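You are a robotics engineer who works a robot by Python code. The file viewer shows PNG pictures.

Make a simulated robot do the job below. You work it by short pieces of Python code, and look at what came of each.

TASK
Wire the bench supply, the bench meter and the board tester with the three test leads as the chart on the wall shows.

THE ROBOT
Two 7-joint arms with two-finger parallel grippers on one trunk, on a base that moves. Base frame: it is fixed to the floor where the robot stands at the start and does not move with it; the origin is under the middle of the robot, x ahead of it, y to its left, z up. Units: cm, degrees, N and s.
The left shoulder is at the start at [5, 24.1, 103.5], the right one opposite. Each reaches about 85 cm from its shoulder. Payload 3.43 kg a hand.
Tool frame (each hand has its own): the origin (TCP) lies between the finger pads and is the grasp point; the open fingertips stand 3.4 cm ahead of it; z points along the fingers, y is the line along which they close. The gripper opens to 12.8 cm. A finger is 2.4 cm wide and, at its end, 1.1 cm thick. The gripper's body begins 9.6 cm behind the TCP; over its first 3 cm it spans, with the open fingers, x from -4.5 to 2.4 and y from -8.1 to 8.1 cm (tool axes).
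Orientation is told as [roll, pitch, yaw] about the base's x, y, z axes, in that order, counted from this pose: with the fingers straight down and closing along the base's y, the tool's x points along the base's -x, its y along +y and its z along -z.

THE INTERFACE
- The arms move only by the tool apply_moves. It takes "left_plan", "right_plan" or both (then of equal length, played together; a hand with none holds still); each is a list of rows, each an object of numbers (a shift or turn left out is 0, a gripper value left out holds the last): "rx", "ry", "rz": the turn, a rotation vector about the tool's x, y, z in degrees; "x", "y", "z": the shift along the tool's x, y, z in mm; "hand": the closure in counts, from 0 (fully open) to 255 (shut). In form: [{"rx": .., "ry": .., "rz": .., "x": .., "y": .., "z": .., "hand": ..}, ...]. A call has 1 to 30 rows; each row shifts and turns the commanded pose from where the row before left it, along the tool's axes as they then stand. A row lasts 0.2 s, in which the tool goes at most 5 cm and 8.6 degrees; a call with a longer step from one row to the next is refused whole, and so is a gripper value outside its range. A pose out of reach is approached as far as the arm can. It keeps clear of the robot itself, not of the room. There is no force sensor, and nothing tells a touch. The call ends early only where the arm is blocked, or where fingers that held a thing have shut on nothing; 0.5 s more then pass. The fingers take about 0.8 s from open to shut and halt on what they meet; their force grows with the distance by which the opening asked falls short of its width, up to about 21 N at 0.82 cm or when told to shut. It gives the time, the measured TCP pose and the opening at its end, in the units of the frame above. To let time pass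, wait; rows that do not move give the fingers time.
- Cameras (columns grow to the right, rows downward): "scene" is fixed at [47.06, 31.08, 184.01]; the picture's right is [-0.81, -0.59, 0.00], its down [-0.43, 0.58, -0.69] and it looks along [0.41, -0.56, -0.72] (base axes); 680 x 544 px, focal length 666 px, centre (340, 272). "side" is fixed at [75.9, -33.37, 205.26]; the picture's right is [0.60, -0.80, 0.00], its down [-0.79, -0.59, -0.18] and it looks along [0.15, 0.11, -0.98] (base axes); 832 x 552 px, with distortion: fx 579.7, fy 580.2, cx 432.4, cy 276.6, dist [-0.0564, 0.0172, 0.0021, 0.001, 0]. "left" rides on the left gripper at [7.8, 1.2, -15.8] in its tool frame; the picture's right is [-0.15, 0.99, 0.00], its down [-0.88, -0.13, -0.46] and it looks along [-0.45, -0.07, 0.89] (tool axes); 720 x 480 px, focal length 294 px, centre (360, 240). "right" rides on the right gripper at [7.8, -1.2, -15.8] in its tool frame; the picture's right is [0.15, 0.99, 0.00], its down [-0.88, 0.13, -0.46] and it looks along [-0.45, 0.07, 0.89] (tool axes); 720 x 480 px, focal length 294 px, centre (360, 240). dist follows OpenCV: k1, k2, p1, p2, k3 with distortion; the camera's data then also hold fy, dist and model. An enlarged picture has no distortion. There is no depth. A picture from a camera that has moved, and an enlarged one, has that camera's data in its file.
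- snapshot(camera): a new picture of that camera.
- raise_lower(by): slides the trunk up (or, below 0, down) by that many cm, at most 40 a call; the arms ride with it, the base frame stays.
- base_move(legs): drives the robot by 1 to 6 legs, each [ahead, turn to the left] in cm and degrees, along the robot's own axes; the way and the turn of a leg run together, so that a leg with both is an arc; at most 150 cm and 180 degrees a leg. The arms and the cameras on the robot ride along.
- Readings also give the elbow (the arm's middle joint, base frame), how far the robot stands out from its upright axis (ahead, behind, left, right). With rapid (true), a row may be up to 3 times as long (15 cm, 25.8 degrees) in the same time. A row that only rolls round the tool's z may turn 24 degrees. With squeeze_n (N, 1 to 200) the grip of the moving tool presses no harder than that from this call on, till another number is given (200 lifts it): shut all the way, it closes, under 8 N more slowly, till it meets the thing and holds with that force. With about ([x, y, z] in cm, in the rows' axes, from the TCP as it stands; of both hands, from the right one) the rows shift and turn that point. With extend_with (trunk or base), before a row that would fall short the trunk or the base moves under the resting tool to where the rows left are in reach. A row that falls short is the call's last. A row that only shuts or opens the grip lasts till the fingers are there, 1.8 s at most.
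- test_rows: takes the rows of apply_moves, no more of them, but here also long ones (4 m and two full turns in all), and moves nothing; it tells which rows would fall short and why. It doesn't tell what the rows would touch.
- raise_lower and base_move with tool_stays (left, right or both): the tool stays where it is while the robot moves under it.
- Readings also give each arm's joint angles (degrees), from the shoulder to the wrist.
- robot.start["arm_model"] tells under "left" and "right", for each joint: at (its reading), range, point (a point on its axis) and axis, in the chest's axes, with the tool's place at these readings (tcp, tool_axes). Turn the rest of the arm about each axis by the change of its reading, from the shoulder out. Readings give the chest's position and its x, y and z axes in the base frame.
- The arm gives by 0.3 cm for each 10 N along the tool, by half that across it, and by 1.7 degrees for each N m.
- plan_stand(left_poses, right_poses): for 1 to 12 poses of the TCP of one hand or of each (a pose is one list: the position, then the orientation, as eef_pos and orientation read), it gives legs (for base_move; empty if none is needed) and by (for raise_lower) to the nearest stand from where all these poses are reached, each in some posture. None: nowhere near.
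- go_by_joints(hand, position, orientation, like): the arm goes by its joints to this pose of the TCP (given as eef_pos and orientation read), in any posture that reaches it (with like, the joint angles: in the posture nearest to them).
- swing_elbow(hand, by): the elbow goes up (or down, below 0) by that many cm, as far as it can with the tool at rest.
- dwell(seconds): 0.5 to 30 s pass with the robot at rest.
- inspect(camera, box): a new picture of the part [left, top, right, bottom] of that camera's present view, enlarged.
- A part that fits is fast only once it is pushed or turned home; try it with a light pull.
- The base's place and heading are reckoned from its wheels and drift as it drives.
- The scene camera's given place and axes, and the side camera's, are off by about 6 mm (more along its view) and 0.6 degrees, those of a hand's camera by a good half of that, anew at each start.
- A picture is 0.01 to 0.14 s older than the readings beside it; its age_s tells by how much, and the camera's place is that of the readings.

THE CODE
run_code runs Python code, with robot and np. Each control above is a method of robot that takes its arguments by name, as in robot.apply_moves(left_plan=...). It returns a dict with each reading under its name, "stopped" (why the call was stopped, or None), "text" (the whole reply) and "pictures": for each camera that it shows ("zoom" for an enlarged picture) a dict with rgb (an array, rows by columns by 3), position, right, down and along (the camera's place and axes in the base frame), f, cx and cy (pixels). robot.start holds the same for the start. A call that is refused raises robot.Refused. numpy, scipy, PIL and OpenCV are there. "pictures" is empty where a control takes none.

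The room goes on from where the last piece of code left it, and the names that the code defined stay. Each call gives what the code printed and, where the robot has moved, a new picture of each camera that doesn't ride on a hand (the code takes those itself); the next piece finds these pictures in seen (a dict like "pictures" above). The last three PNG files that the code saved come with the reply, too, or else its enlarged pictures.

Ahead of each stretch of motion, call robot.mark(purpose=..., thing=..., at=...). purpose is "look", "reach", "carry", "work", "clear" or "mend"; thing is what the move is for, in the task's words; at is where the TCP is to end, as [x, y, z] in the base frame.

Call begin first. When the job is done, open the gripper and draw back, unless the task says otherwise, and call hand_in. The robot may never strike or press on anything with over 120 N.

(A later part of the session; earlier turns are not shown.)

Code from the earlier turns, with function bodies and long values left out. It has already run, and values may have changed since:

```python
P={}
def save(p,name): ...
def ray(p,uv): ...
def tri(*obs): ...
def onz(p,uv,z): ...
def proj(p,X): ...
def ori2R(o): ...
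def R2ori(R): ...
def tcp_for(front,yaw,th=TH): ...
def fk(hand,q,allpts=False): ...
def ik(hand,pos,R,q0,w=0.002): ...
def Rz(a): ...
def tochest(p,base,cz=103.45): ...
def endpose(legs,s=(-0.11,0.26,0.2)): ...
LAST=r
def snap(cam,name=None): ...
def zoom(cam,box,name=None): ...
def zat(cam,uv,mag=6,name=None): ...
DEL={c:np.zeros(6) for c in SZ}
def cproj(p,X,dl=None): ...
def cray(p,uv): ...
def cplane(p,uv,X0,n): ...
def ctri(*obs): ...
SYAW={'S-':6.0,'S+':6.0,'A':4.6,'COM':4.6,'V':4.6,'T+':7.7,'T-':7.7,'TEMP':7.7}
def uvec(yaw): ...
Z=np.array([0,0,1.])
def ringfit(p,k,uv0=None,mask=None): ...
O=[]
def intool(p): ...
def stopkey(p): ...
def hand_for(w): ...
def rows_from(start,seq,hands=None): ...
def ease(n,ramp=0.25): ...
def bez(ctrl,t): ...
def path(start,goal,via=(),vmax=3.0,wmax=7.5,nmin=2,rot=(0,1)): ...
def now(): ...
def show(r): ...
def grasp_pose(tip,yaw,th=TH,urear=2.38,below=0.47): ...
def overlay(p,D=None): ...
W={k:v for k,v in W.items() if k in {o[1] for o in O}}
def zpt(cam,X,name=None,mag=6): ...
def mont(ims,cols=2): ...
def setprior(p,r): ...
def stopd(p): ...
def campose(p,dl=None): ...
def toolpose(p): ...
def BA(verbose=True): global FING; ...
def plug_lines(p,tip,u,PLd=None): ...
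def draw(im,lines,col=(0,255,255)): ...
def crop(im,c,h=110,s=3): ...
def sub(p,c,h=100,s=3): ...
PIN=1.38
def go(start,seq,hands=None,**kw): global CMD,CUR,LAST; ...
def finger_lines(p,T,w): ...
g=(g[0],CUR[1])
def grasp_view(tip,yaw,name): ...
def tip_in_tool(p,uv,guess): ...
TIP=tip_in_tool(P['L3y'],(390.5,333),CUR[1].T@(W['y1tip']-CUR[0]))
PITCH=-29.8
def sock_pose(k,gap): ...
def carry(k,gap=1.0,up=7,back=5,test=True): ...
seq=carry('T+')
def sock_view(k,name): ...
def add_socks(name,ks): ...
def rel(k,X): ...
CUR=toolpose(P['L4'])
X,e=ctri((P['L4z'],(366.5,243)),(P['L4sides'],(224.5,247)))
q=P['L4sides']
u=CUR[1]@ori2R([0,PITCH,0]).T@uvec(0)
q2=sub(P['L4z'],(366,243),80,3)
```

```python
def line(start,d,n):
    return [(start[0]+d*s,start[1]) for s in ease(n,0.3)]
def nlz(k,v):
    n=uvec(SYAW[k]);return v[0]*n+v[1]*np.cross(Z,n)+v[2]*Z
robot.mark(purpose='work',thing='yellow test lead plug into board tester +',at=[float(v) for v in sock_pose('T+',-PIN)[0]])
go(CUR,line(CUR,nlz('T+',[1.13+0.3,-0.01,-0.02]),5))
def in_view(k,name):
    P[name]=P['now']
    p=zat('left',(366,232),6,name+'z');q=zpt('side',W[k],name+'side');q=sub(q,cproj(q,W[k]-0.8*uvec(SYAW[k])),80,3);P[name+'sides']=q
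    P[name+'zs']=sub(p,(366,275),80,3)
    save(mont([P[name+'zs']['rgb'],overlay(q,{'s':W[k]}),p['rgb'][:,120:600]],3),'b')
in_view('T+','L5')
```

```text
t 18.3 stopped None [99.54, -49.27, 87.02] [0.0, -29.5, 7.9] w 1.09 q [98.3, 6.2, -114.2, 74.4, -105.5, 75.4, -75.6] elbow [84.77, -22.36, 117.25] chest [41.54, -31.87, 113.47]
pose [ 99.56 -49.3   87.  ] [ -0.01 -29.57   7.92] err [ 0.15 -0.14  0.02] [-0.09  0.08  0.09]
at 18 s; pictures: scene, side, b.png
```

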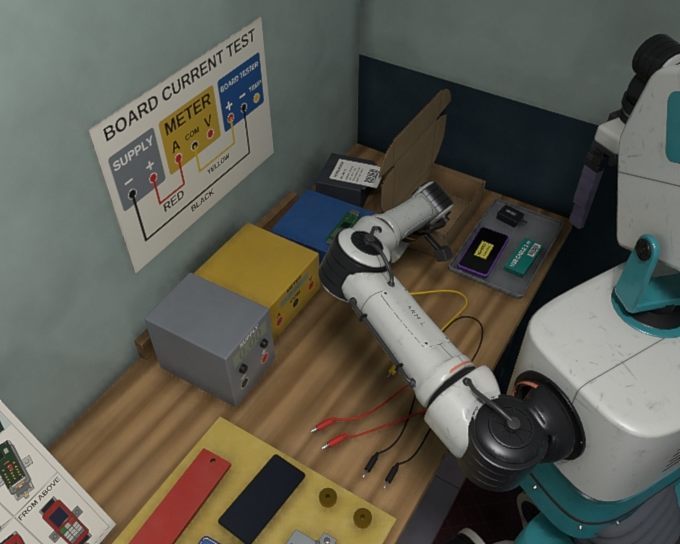

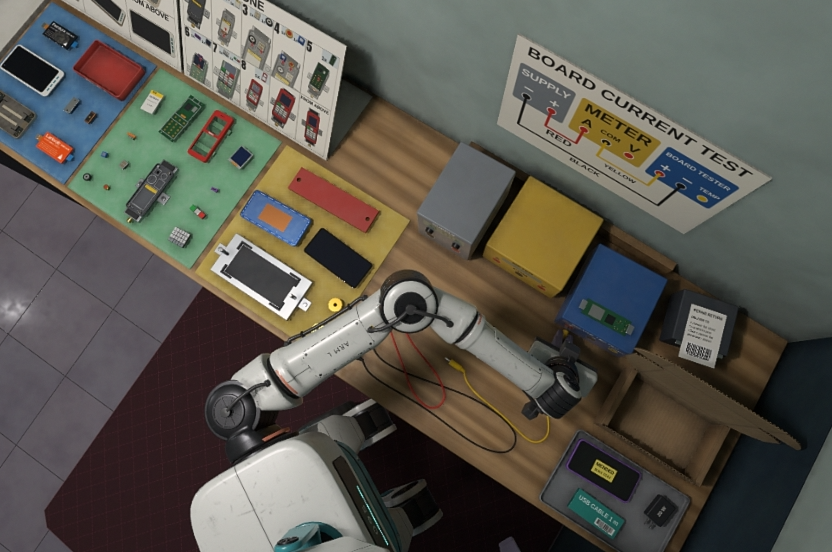

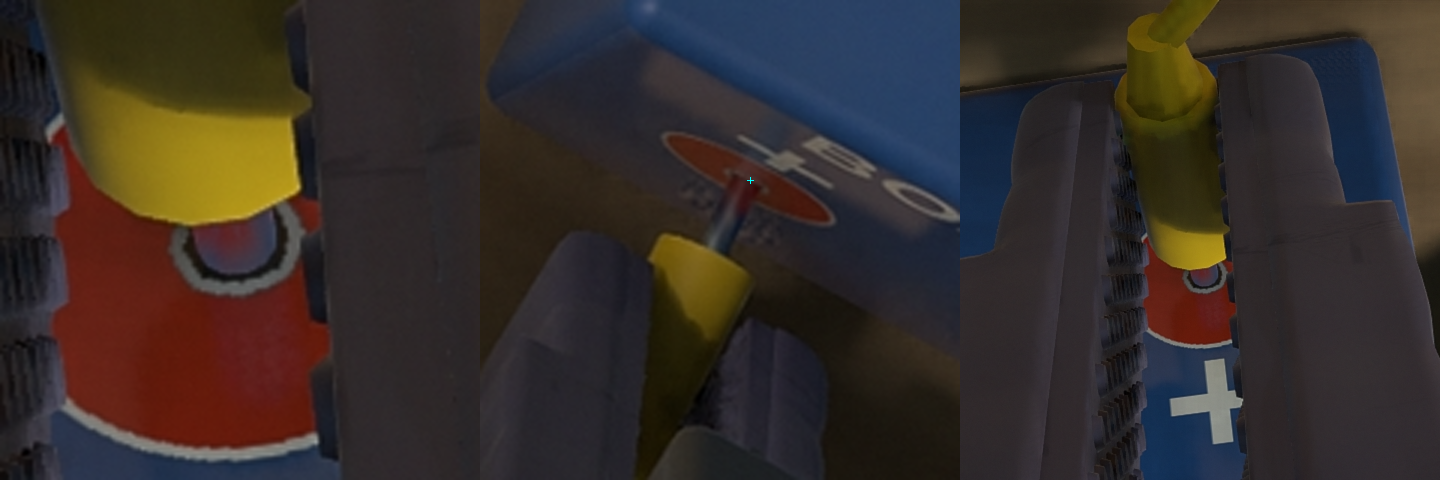

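```python
go(CMD,line(CMD,nlz('T+',[1.08+0.15,0,0]),5))
in_view('T+','L6')
def depth_view(k,name,depths=(1.38,)):
    q=P[name+'sides'];n=uvec(SYAW[k]);q2=P[name+'zs']
    ims=[]
    for d in depths:
        ims+= [draw(q['rgb'],plug_lines(q,W[k]+d*n,n)[:1]),draw(q2['rgb'],plug_lines(q2,W[k]+d*n,n)[:1])]
    save(mont(ims,len(ims)),'a')
depth_view('T+','L6')
```

```text
t 19.6 stopped None [100.16, -49.26, 86.96] [0.0, -29.1, 7.8] w 1.09 q [98.1, 6.5, -114.0, 72.9, -105.0, 74.8, -77.5] elbow [84.78, -22.64, 117.14] chest [41.39, -31.84, 113.52]
pose [100.13 -49.22  86.96] [  0.06 -29.06   7.75] err [-0.5  -0.23 -0.02] [-0.02  0.59 -0.09]
at 20 s; pictures: scene, side, b.png, a.png
```

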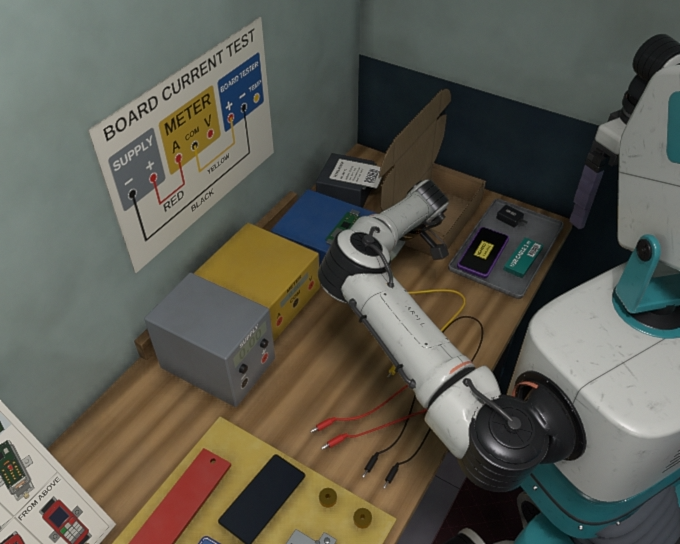

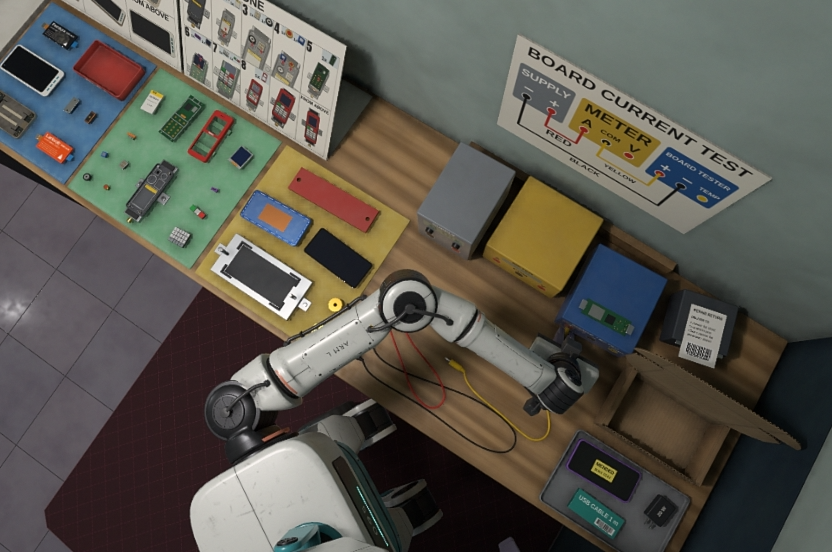

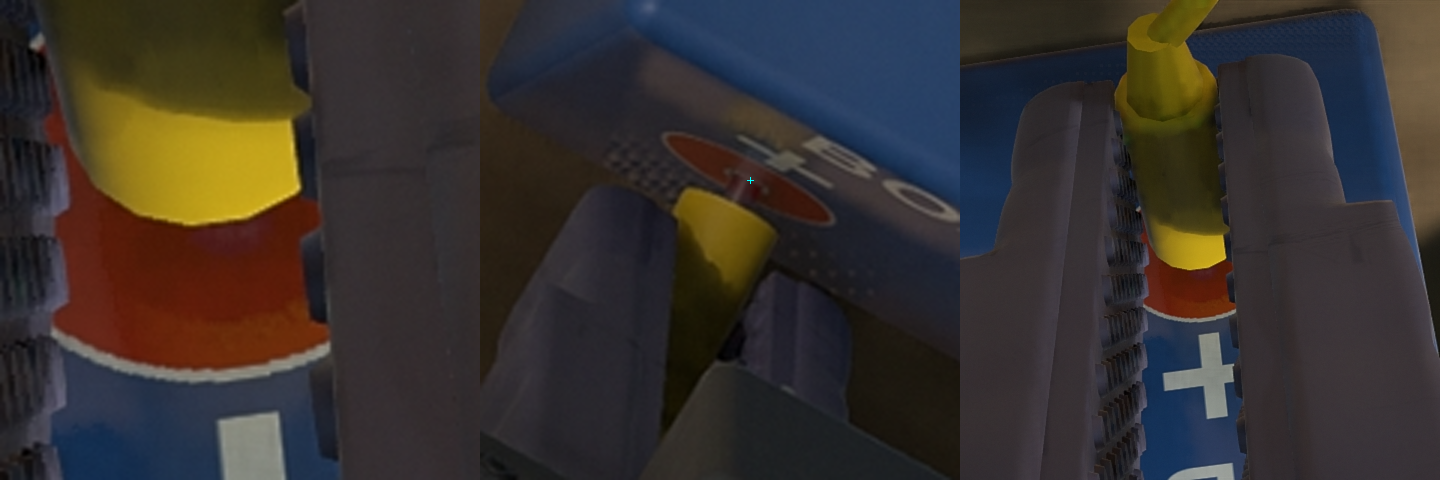

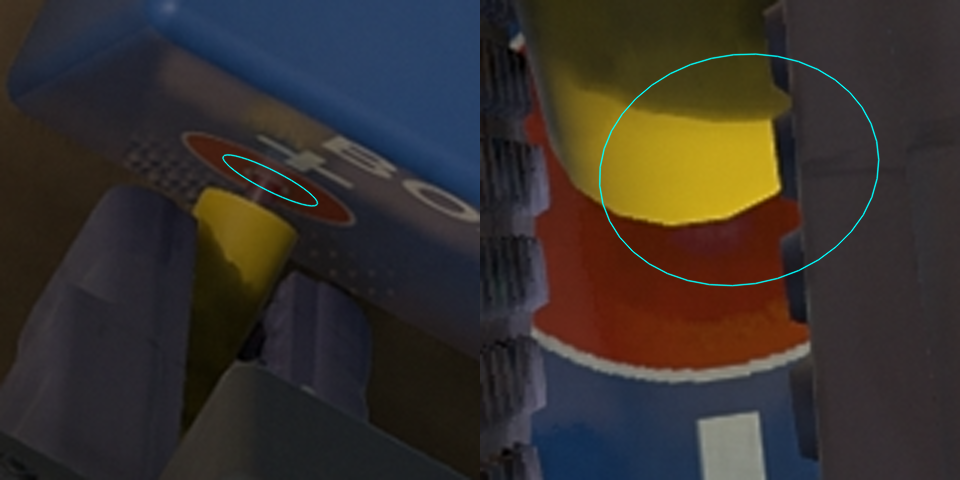

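```python
go(CMD,line(CMD,nlz('T+',[0.5,0.08,0]),3))
in_view('T+','L7');depth_view('T+','L7')
```

```text
t 20.5 stopped None [100.54, -49.07, 87.04] [-0.1, -29.1, 7.7] w 1.09 q [97.9, 6.7, -114.0, 72.2, -104.9, 74.5, -78.3] elbow [84.83, -22.56, 116.7] chest [41.39, -31.85, 113.52]
pose [100.58 -49.11  86.97] [ -0.07 -29.03   7.7 ] err [-0.53 -0.27 -0.01] [-0.15  0.62 -0.13]
at 20 s; pictures: scene, side, b.png, a.png
```

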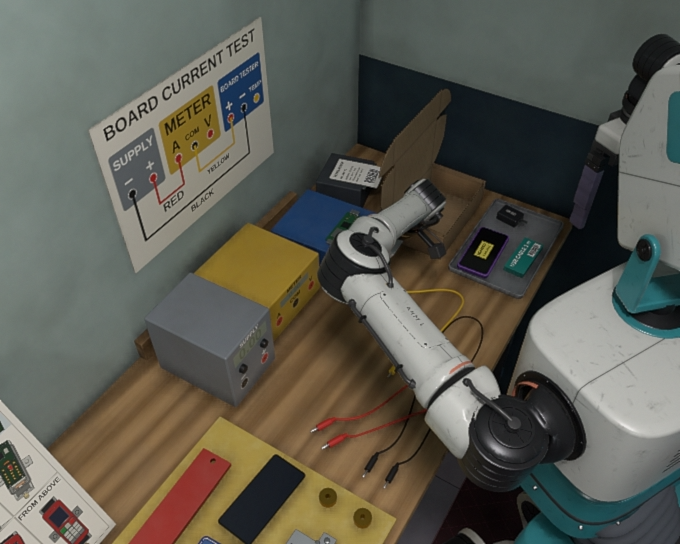

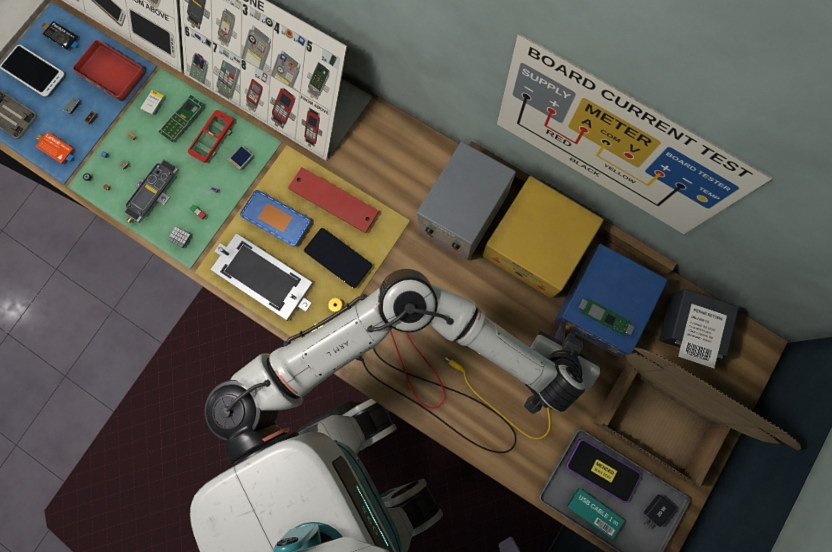

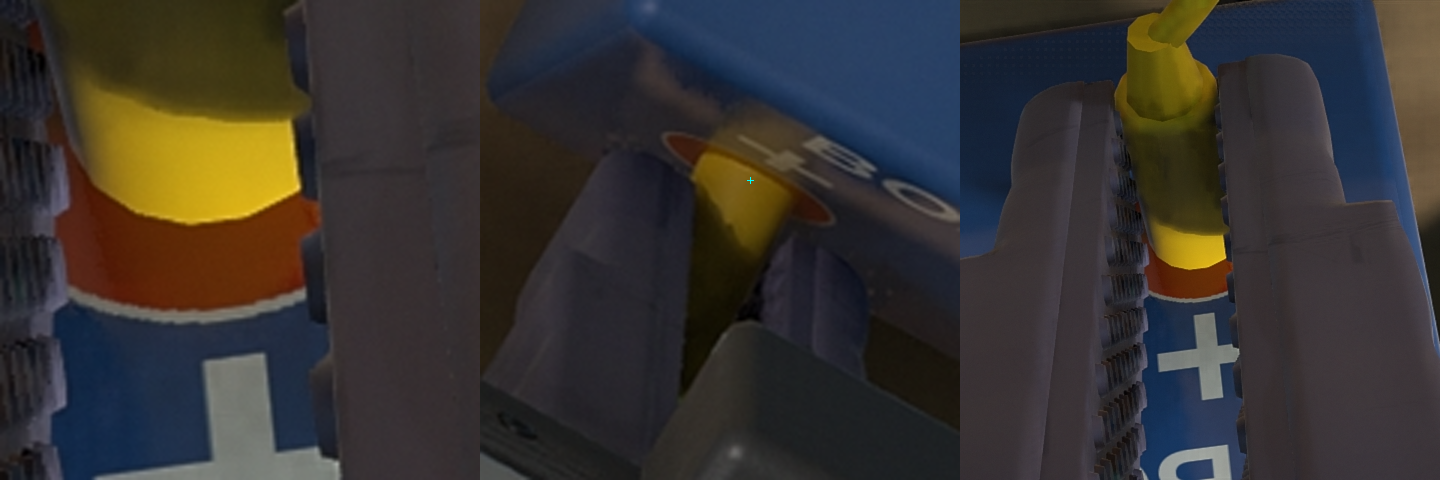

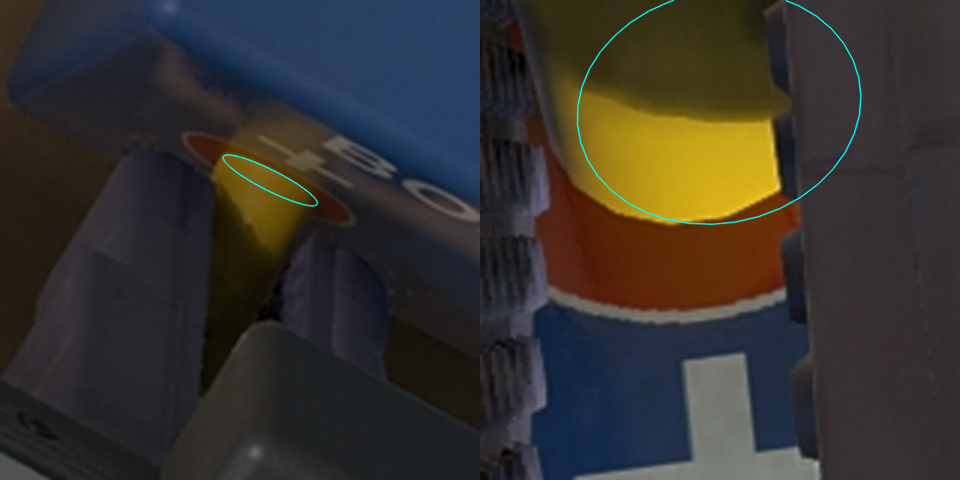

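```python
def steps(start,k,ds):
    return [(start[0]+nlz(k,d),start[1]) for d in ds]
go(CMD,steps(CMD,'T+',[[0.12,0,0],[0.12,0,0],[-0.25,-0.04,0],[-0.6,-0.08,0],[-0.83,-0.08,0]]))
in_view('T+','L8');depth_view('T+','L8')
```

```text
t 21.6 stopped None [100.51, -49.07, 87.0] [-0.3, -29.8, 7.9] w 1.09 q [98.1, 6.6, -114.2, 73.1, -105.8, 74.6, -77.1] elbow [84.63, -22.27, 116.93] chest [41.55, -31.81, 113.47]
pose [100.58 -49.1   86.99] [ -0.29 -29.73   7.93] err [ 0.28 -0.06  0.02] [-0.37 -0.09  0.1 ]
at 22 s; pictures: scene, side, b.png, a.png
```

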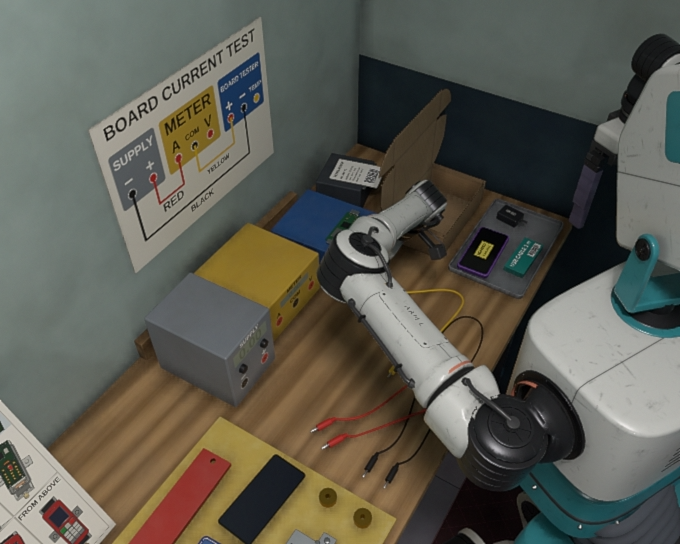

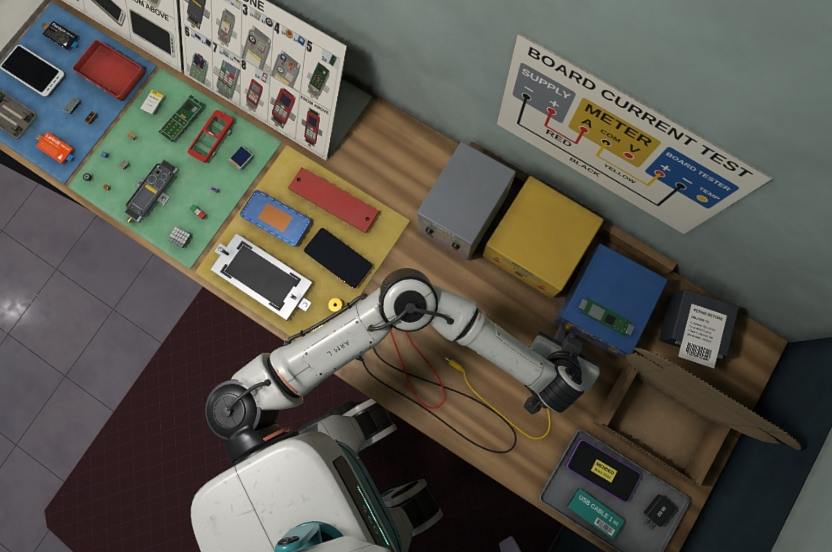

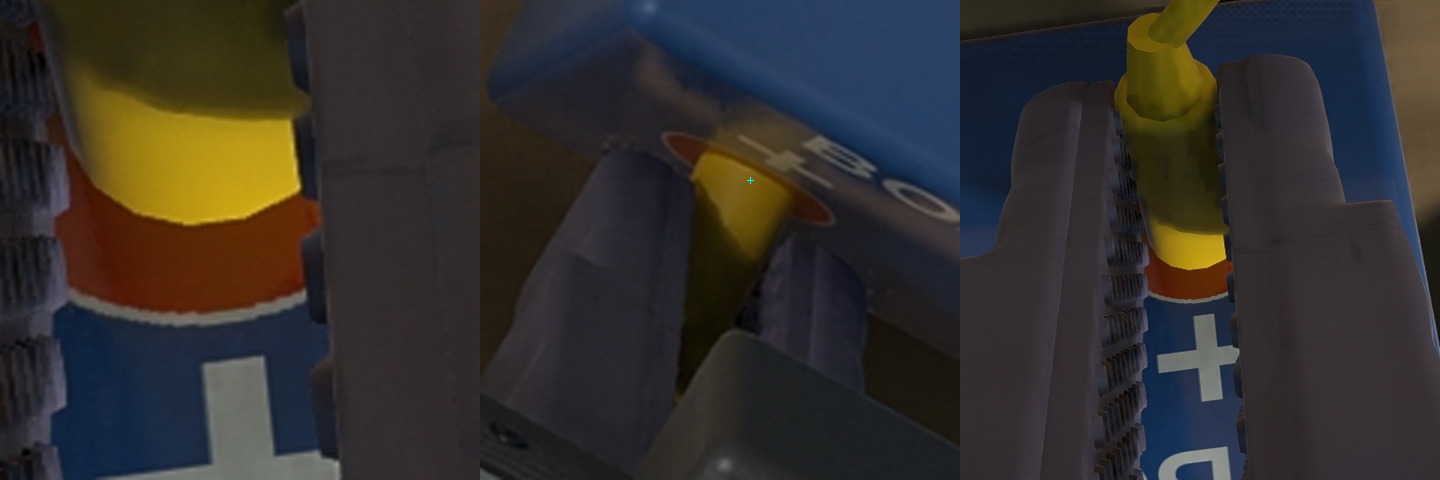

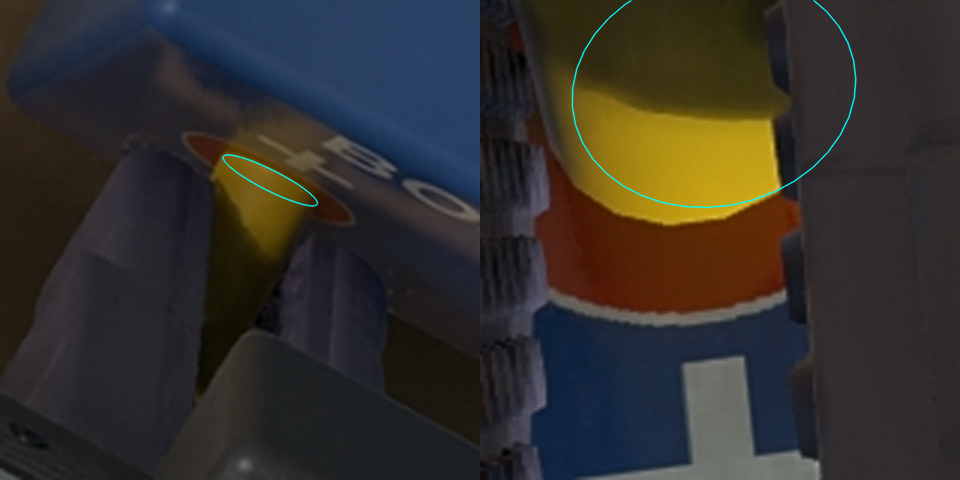

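```python
def table_view(tip,yaw,name,cams=('side','scene','right')):
    ims=[]
    for c in cams:
        q=zpt(c,tip-2.5*uvec(yaw),name+c);q=sub(q,cproj(q,tip-2.5*uvec(yaw)),120,2);P[name+c+'s']=q
        ims.append(draw(q['rgb'],plug_lines(q,tip,uvec(yaw))))
    return mont(ims,len(ims))
save(table_view(W['y2tip'],91.8,'y2a'),'a')
```

```text
at 22 s; pictures: a.png
```

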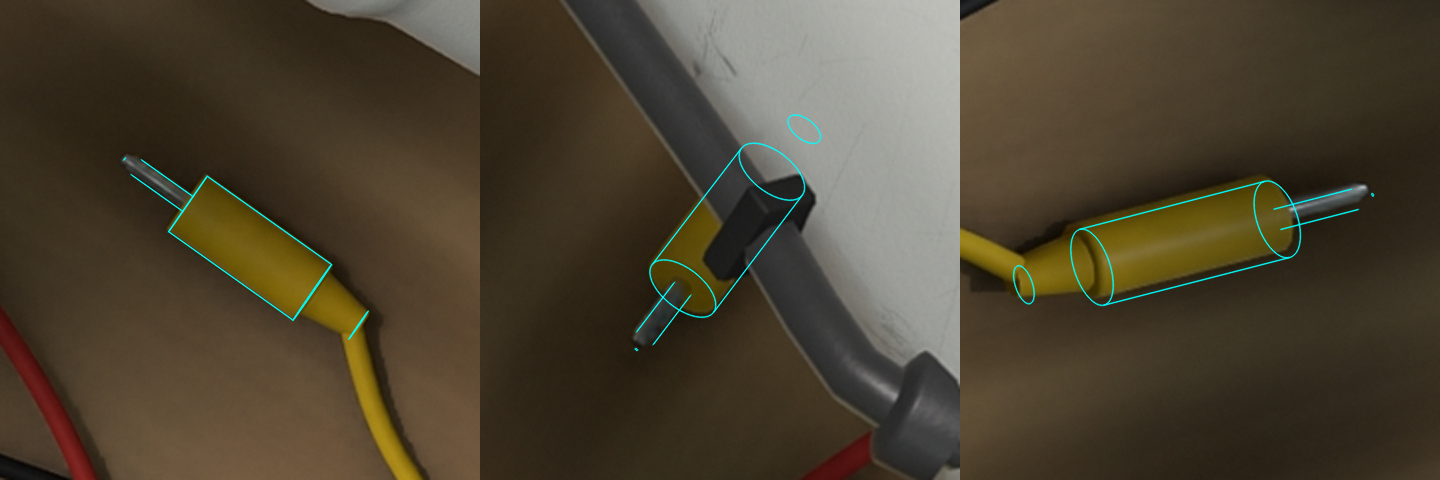

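```python
def fl(v): return [float(x) for x in v]
def release(k,thing):
    end=(CMD[0]+nlz(k,[-2.2,0,2.4]),CMD[1])
    robot.mark(purpose='clear',thing=thing,at=fl(end[0]))
    seq=[CMD]+line(CMD,end[0]-CMD[0],3)
    return go(CMD,seq,[195,None,None,None])
def reach(tip,yaw,thing,k,name,up=1.2,vback=4):
    g=grasp_pose(tip,yaw,urear=2.48);pre=(g[0]+up*Z,g[1])
    seq=path(CMD,pre,via=[CMD[0]+nlz(k,[-vback,0,2.5]),pre[0]+7*Z],vmax=3.0,rot=(0,0.95))
    r=robot.test_rows(left_plan=rows_from(CMD,seq));print(len(seq),r['text'])
    if 'every row is in reach' not in r['text']: return
    robot.mark(purpose='reach',thing=thing,at=fl(g[0]))
    go(CMD,seq)
    P[name]=P['now'];p=zat('left',(362,215),6,name+'z')
    save(mont([draw(p['rgb'],plug_lines(p,tip,uvec(yaw))),overlay(P[name])]),'a')
r=release('T+','yellow test lead plug in board tester +')
if not r['stopped']:
    reach(W['y2tip'],91.8,'yellow test lead, second plug','T+','L9')
def seat_view(k,cams=('side','scene')):
    return table_view(W[k]+PIN*uvec(SYAW[k]),SYAW[k],'seat'+k,cams)
save(seat_view('T+'),'b')
```

```text
t 23.2 stopped None [98.09, -49.24, 89.68] [-0.2, -29.9, 7.8] w 2.97 q [101.3, 6.9, -112.7, 78.3, -104.4, 78.0, -74.1] elbow [84.53, -22.31, 118.93] chest [41.52, -31.88, 113.3]
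pose [ 98.07 -49.28  89.65] [ -0.23 -29.9    7.8 ] err [-0.05  0.06  0.27] [-0.31 -0.25 -0.03]
15 every row is in reach
t 26.5 stopped None [83.17, -36.06, 84.89] [-0.6, -29.9, 91.9] w 2.97 q [95.8, 11.9, -112.1, 89.6, -78.9, 98.7, 10.0] elbow [85.7, -19.37, 115.5] chest [41.54, -31.89, 113.26]
pose [ 83.24 -36.08  84.82] [ -0.55 -29.86  91.82] err [ 0.13  0.07 -0.04] [-0.55  0.14  0.02]
at 27 s; pictures: scene, side, a.png, b.png
```

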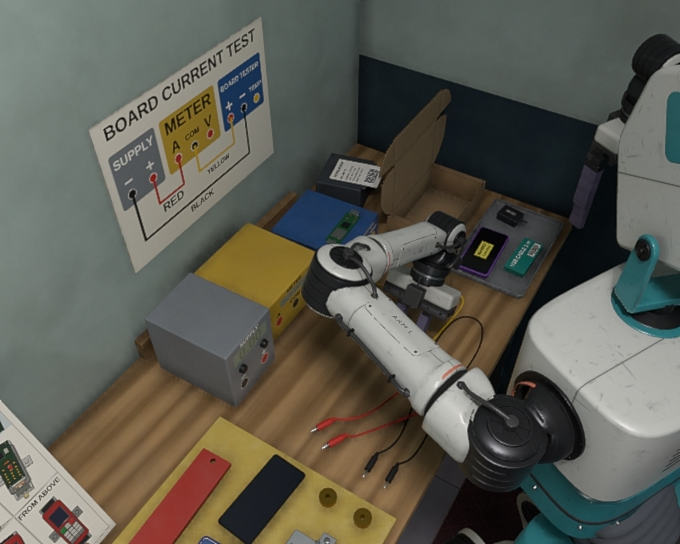

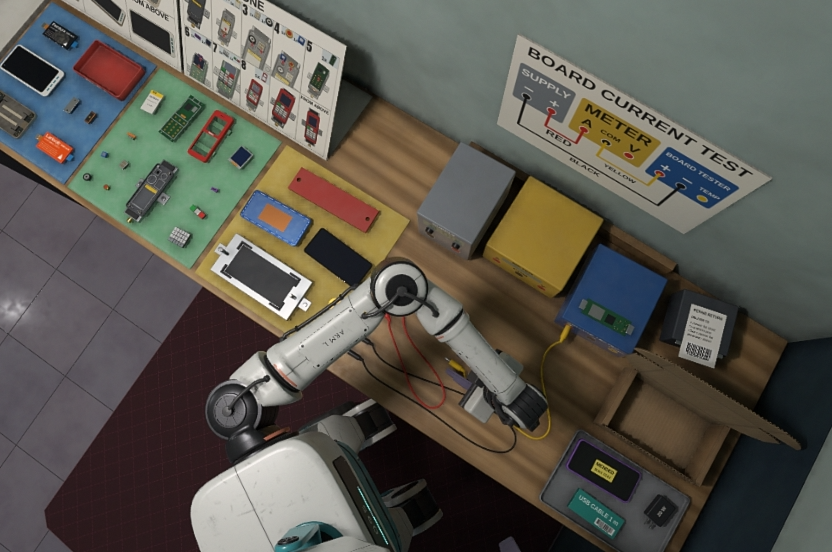

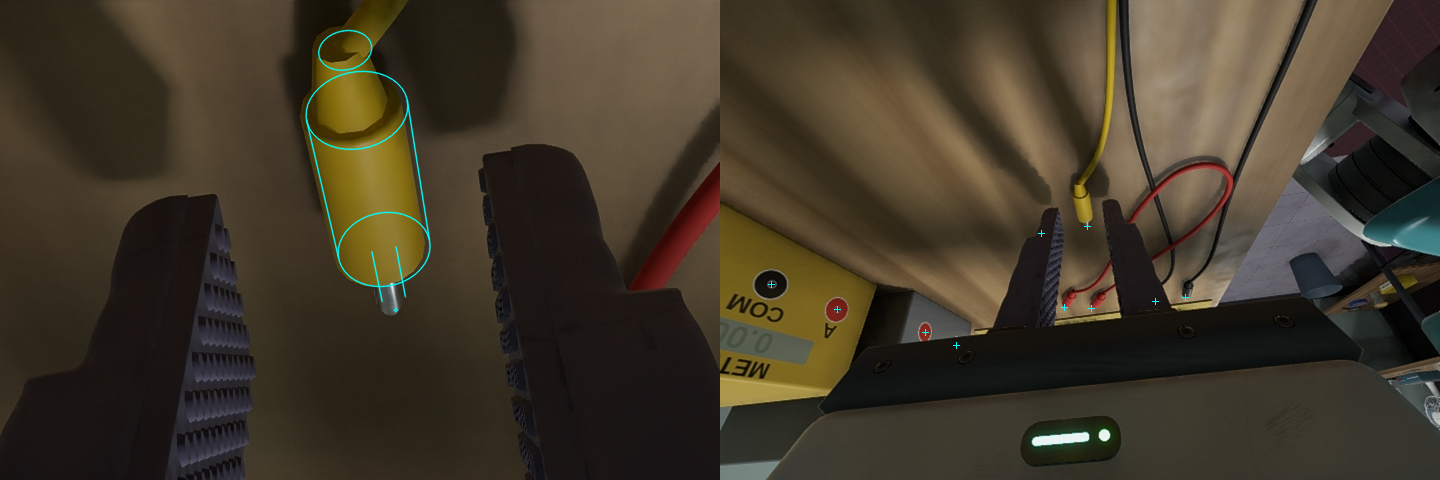

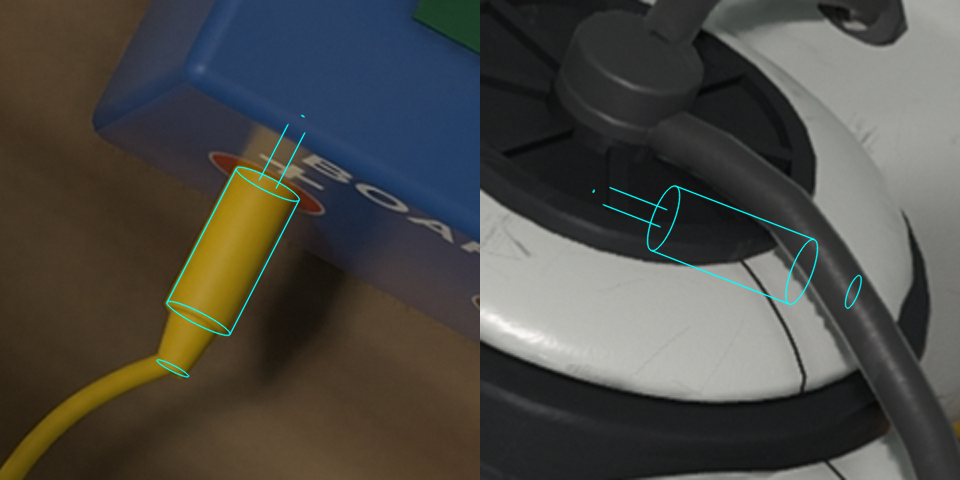

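```python
add_socks('L9',['COM','A','S+'])
O.append(('L9z','y2tip',np.array([390,312]),2.0))
BA(False)
def grip(tip,yaw,name):
    global CUR
    g=grasp_pose(tip,yaw,urear=2.5)
    print('from',CUR[0],'to',g[0])
    seq=path(CUR,g,vmax=1.0)
    go(CUR,seq+[seq[-1]],[None]*len(seq)+[255])
    grasp_view(tip,yaw,name)
CUR=toolpose(P['L9'])
grip(W['y2tip'],91.8,'L10')
```

```text
COM [309.24 242.32] [-0.01  0.03  1.07] True
A [355.22 238.55] [-0.02  0.03  1.07] True
S+ [360.87 240.58] [-0.04  0.02  1.04] True
rms 0.33032765600900926 []
from [ 83.19 -36.1   84.82] to [ 83.13 -36.18  83.67]
t 28.0 stopped None [83.19, -36.23, 83.62] [0.5, -30.3, 91.9] w 1.05 q [94.2, 11.2, -112.7, 87.6, -79.3, 98.1, 9.3] elbow [85.68, -20.17, 114.76] chest [41.53, -31.89, 113.26]
pose [ 83.23 -36.26  83.58] [  0.48 -30.23  91.84] err [ 0.1  -0.09 -0.08] [ 0.48 -0.23  0.04]
tip in tool [-2.5   0.05  4.92]
at 28 s; pictures: scene, side, a.png
```

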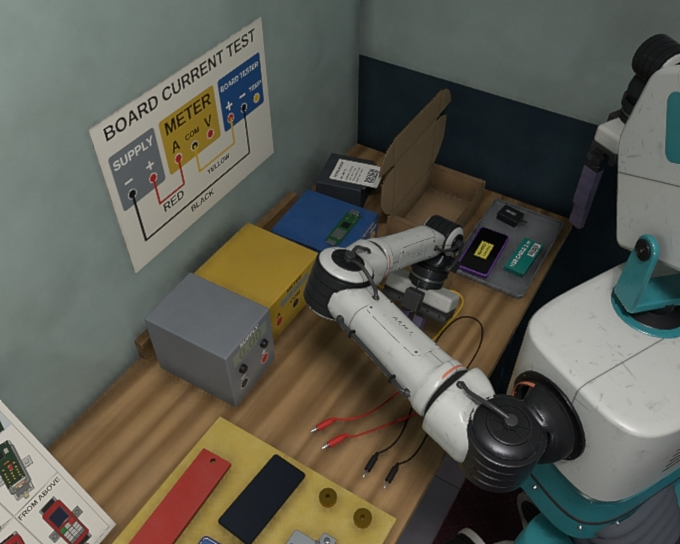

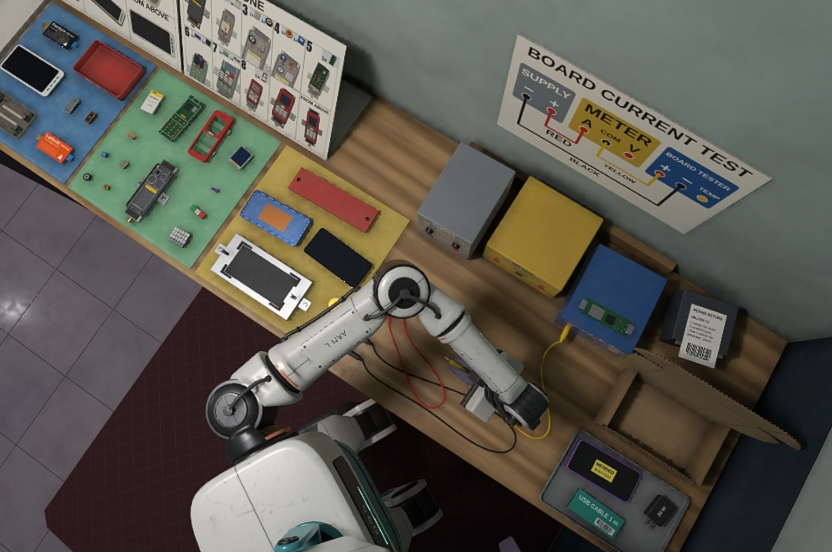

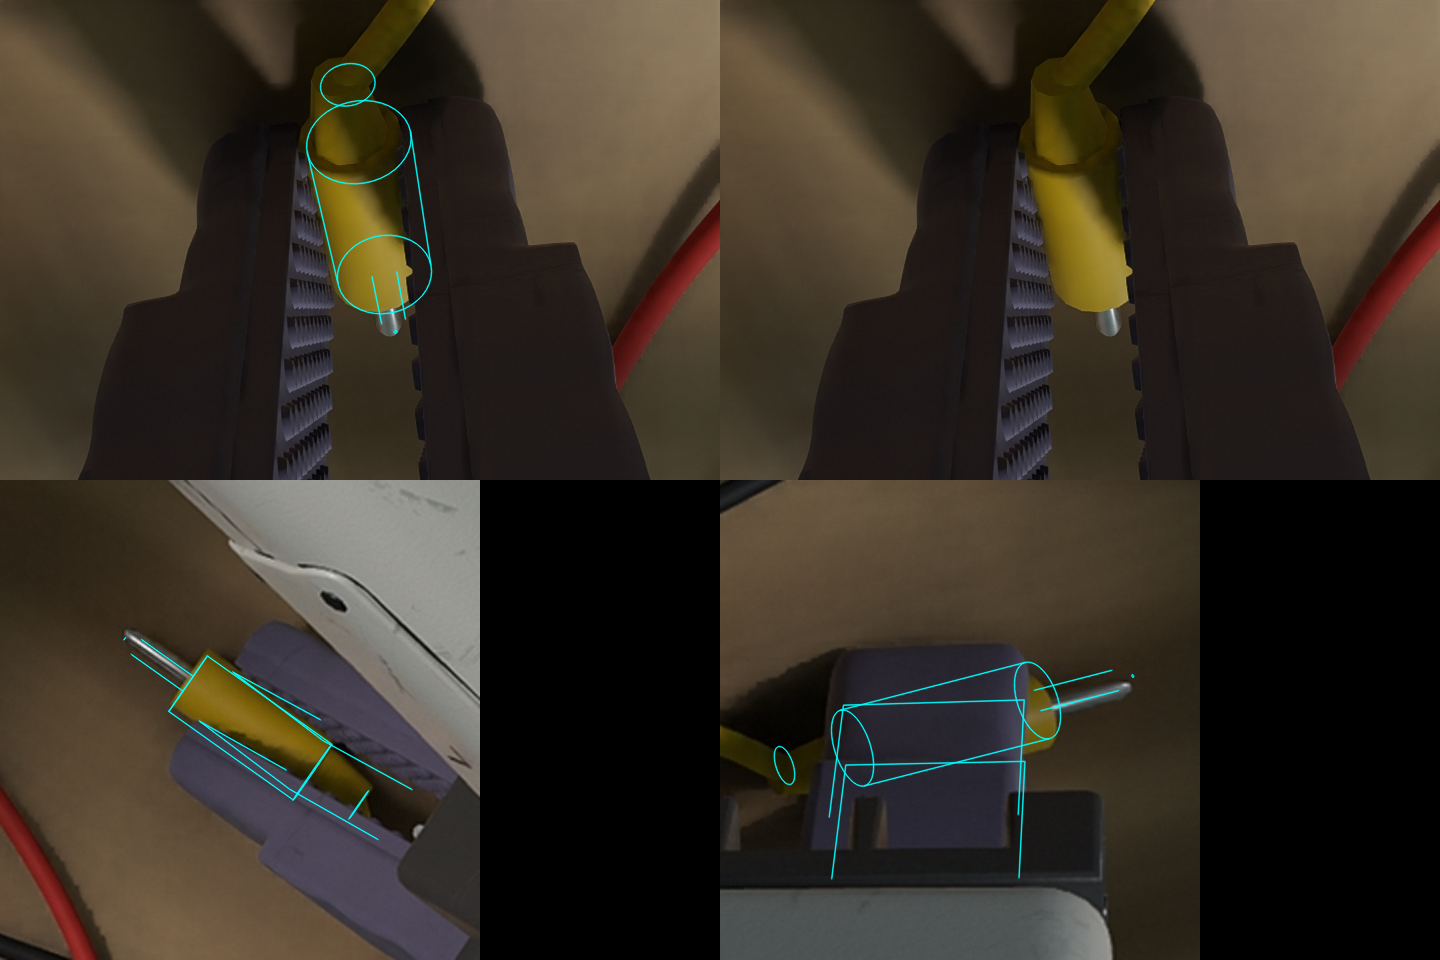

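```python
TIP=tip_in_tool(P['L10'],(390.5,333),CUR[1].T@(W['y2tip']-CUR[0]));PITCH=R2ori(CUR[1])[1];print(TIP,PITCH)
seq=carry('COM',gap=0.8)
if seq:
    robot.mark(purpose='carry',thing='yellow test lead plug to bench meter COM',at=fl(sock_pose('COM',-PIN)[0]))
    go(CUR,seq)
    sock_view('COM','L11')
    add_socks('L11',['T-','TEMP','S+','S-'])
    P['L11zs']=sub(P['L11z'],(370,262),80,3)
    save(mont([P['L11zs'],P['L11sides'],P['L11scenes']],3),'b')
```

```text
[-2.5  -0.02  4.91] -30.226674769253478
16 every row is in reach
t 31.6 stopped None [101.04, -34.19, 86.96] [-0.2, -30.3, 4.4] w 1.05 q [105.0, 33.7, -120.7, 103.0, -114.4, 70.2, -75.7] elbow [86.04, -7.6, 119.36] chest [41.53, -31.89, 113.25]
pose [101.05 -34.2   86.94] [ -0.15 -30.24   4.37] err [-0.   -0.06 -0.  ] [-0.15 -0.01 -0.13]
tip-socket (n,l,z) [-0.8  -0.08 -0.  ]
T- [362.46 243.9 ] [0.09 0.06 1.07] True
TEMP [313.18 240.62] [0.12 0.06 1.07] True
S+ [349.46 241.79] [-0.13  0.01  1.05] True
S- [348.2  240.86] [-0.16  0.    1.05] True
at 32 s; pictures: scene, side, a.png, b.png
```

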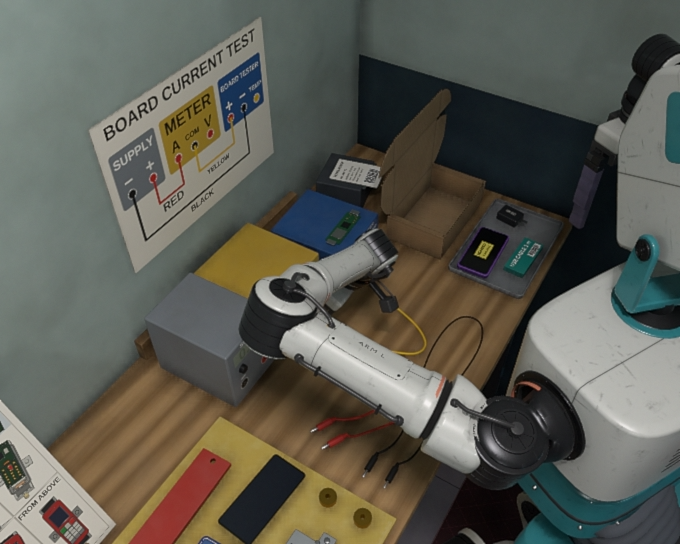

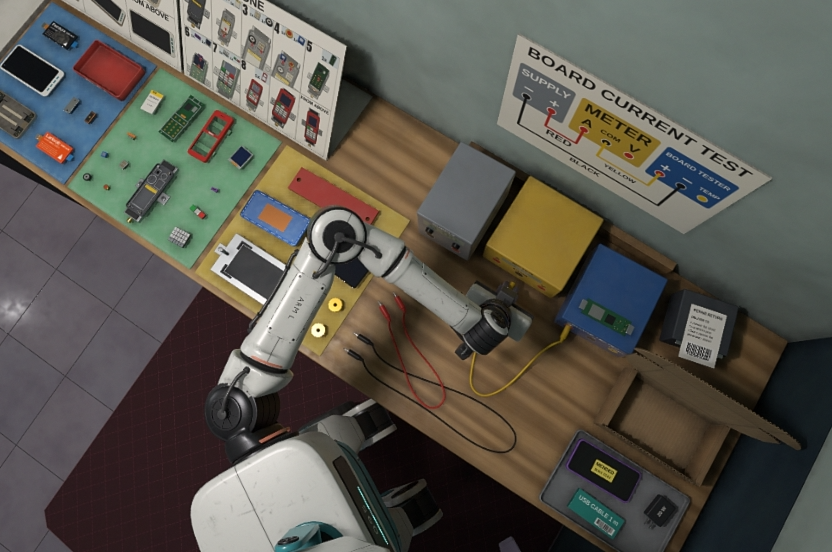

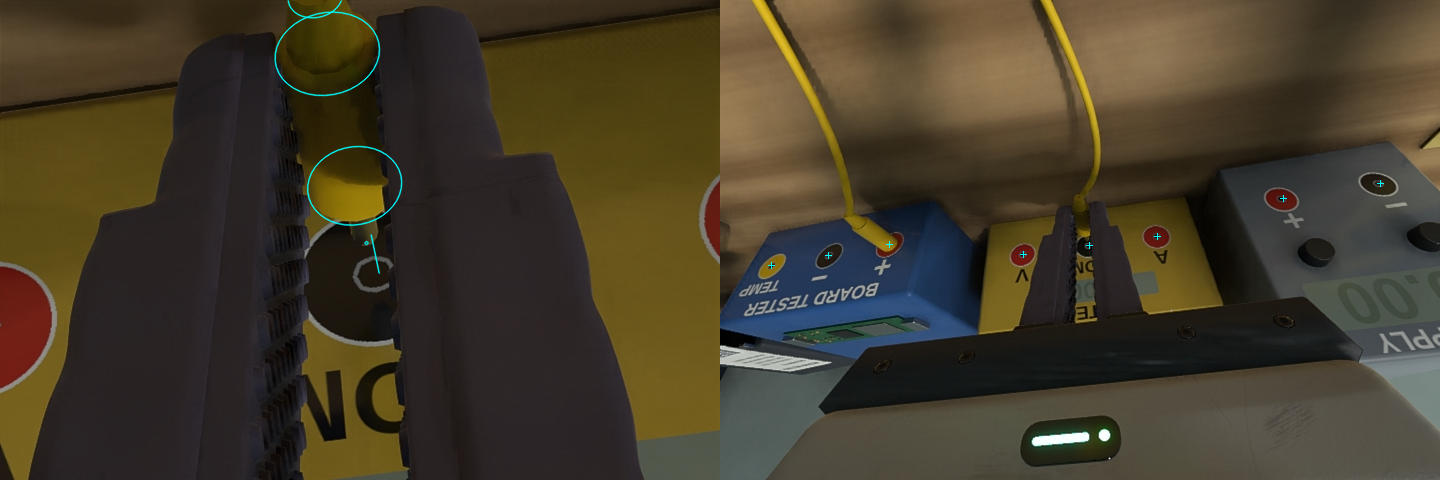

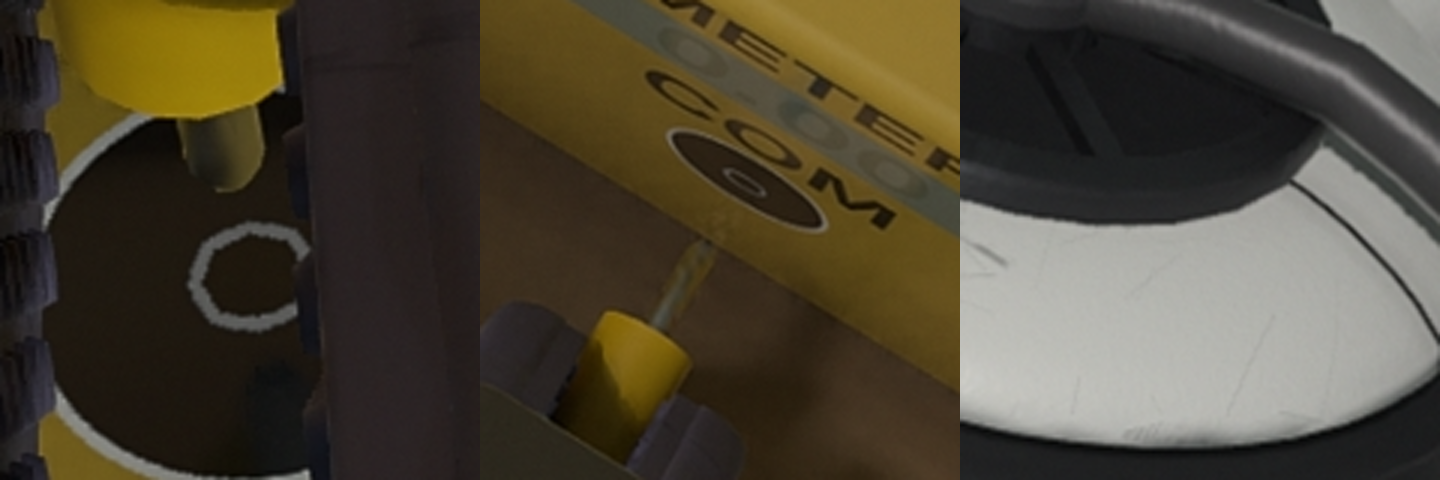

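```python
def align(k,name,hole,tipuv,side_tip=None):
    global CUR
    O.append((name+'zs',k,np.array(hole,float),3.0));BA(False)
    CUR=toolpose(P[name]);T=tip_in_tool(P[name+'zs'],tipuv,TIP);X0=CUR[0]+CUR[1]@T;print('model',rel(k,X0),T)
    u=CUR[1]@ori2R([0,PITCH,0]).T@uvec(0);q=P[name+'sides'];q2=P[name+'zs']
    if side_tip is not None:
        X,e=ctri((q2,tipuv),(q,side_tip));print('tri',rel(k,X),e)
    save(mont([draw(q['rgb'],plug_lines(q,X0,u)),draw(q2['rgb'],plug_lines(q2,X0,u)+[cproj(q2,np.array([W[k],W[k]-uvec(SYAW[k])]))])],2),'a')
    return rel(k,X0)
off=align('COM','L11',(253,277),(229,183),(228,241))
```

```text
rms 0.3221501696727918 []
model [-0.88 -0.02  0.03] [-2.5  -0.02  4.91]
tri [-0.88  0.01  0.03] [0.02 0.02]
at 32 s; pictures: a.png
```

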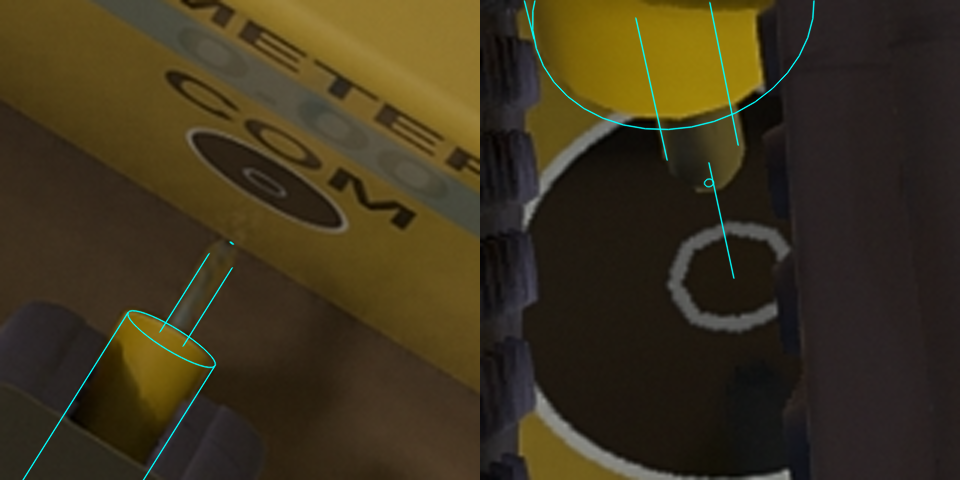

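```python
def enter(k,off,thing,name):
    robot.mark(purpose='work',thing=thing,at=fl(sock_pose(k,-PIN)[0]))
    s=(CUR[0],CMD[1])
    go(s,line(s,nlz(k,[0.3-off[0],-off[1],-off[2]]),4))
    in_view(k,name)
enter('COM',[-0.88,-0.01,0.03],'yellow test lead plug into bench meter COM','L12')
```

```text
t 32.7 stopped None [102.14, -34.13, 86.81] [0.0, -30.2, 4.4] w 1.05 q [105.2, 33.3, -121.6, 100.6, -113.5, 68.6, -77.4] elbow [85.74, -7.63, 119.49] chest [41.53, -31.88, 113.35]
pose [102.15 -34.12  86.87] [ -0.01 -30.17   4.41] err [-0.01 -0.05 -0.08] [-0.01  0.06 -0.09]
at 33 s; pictures: scene, side, b.png
```

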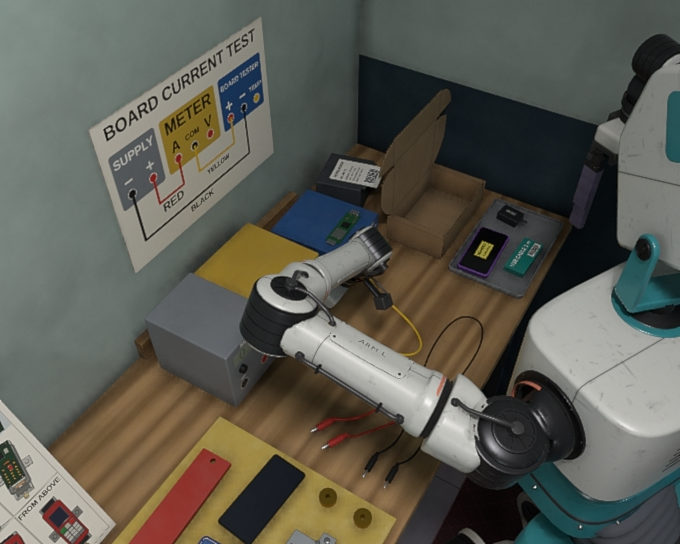

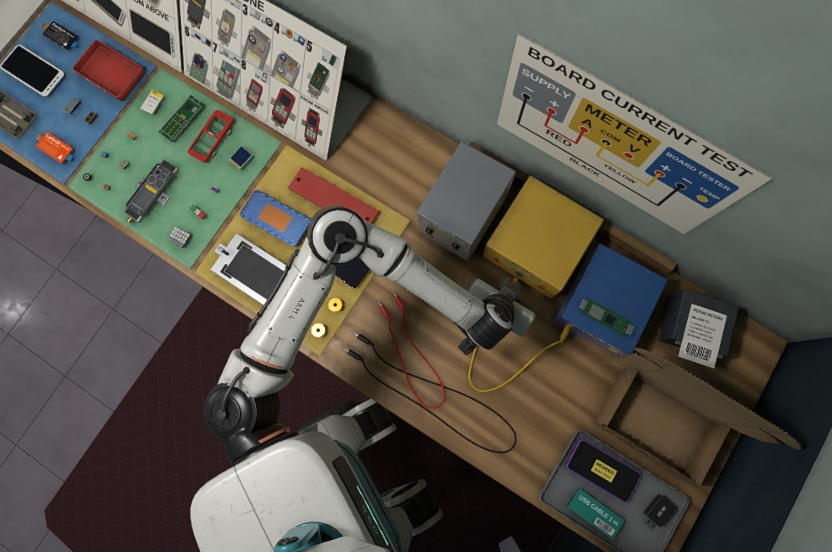

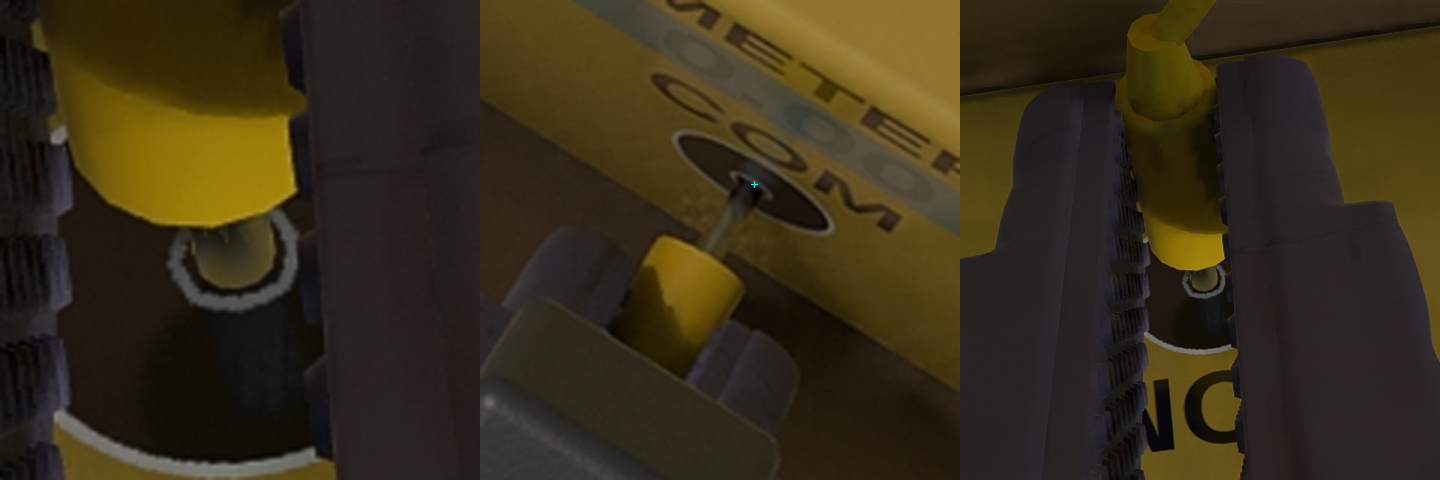

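```python
def press(k,name,d=1.85):
    go(CMD,line(CMD,nlz(k,[d,0.06,0]),6))
    in_view(k,name)
press('COM','L13')
```

```text
t 34.1 stopped None [103.36, -34.08, 86.99] [-0.1, -29.2, 4.2] w 1.05 q [104.7, 33.4, -121.2, 97.3, -111.6, 67.4, -81.1] elbow [85.99, -7.78, 118.92] chest [41.46, -31.81, 113.45]
pose [103.36 -34.07  86.97] [ -0.11 -29.25   4.23] err [-0.64 -0.21  0.02] [-0.11  0.97 -0.26]
at 34 s; pictures: scene, side, b.png
```

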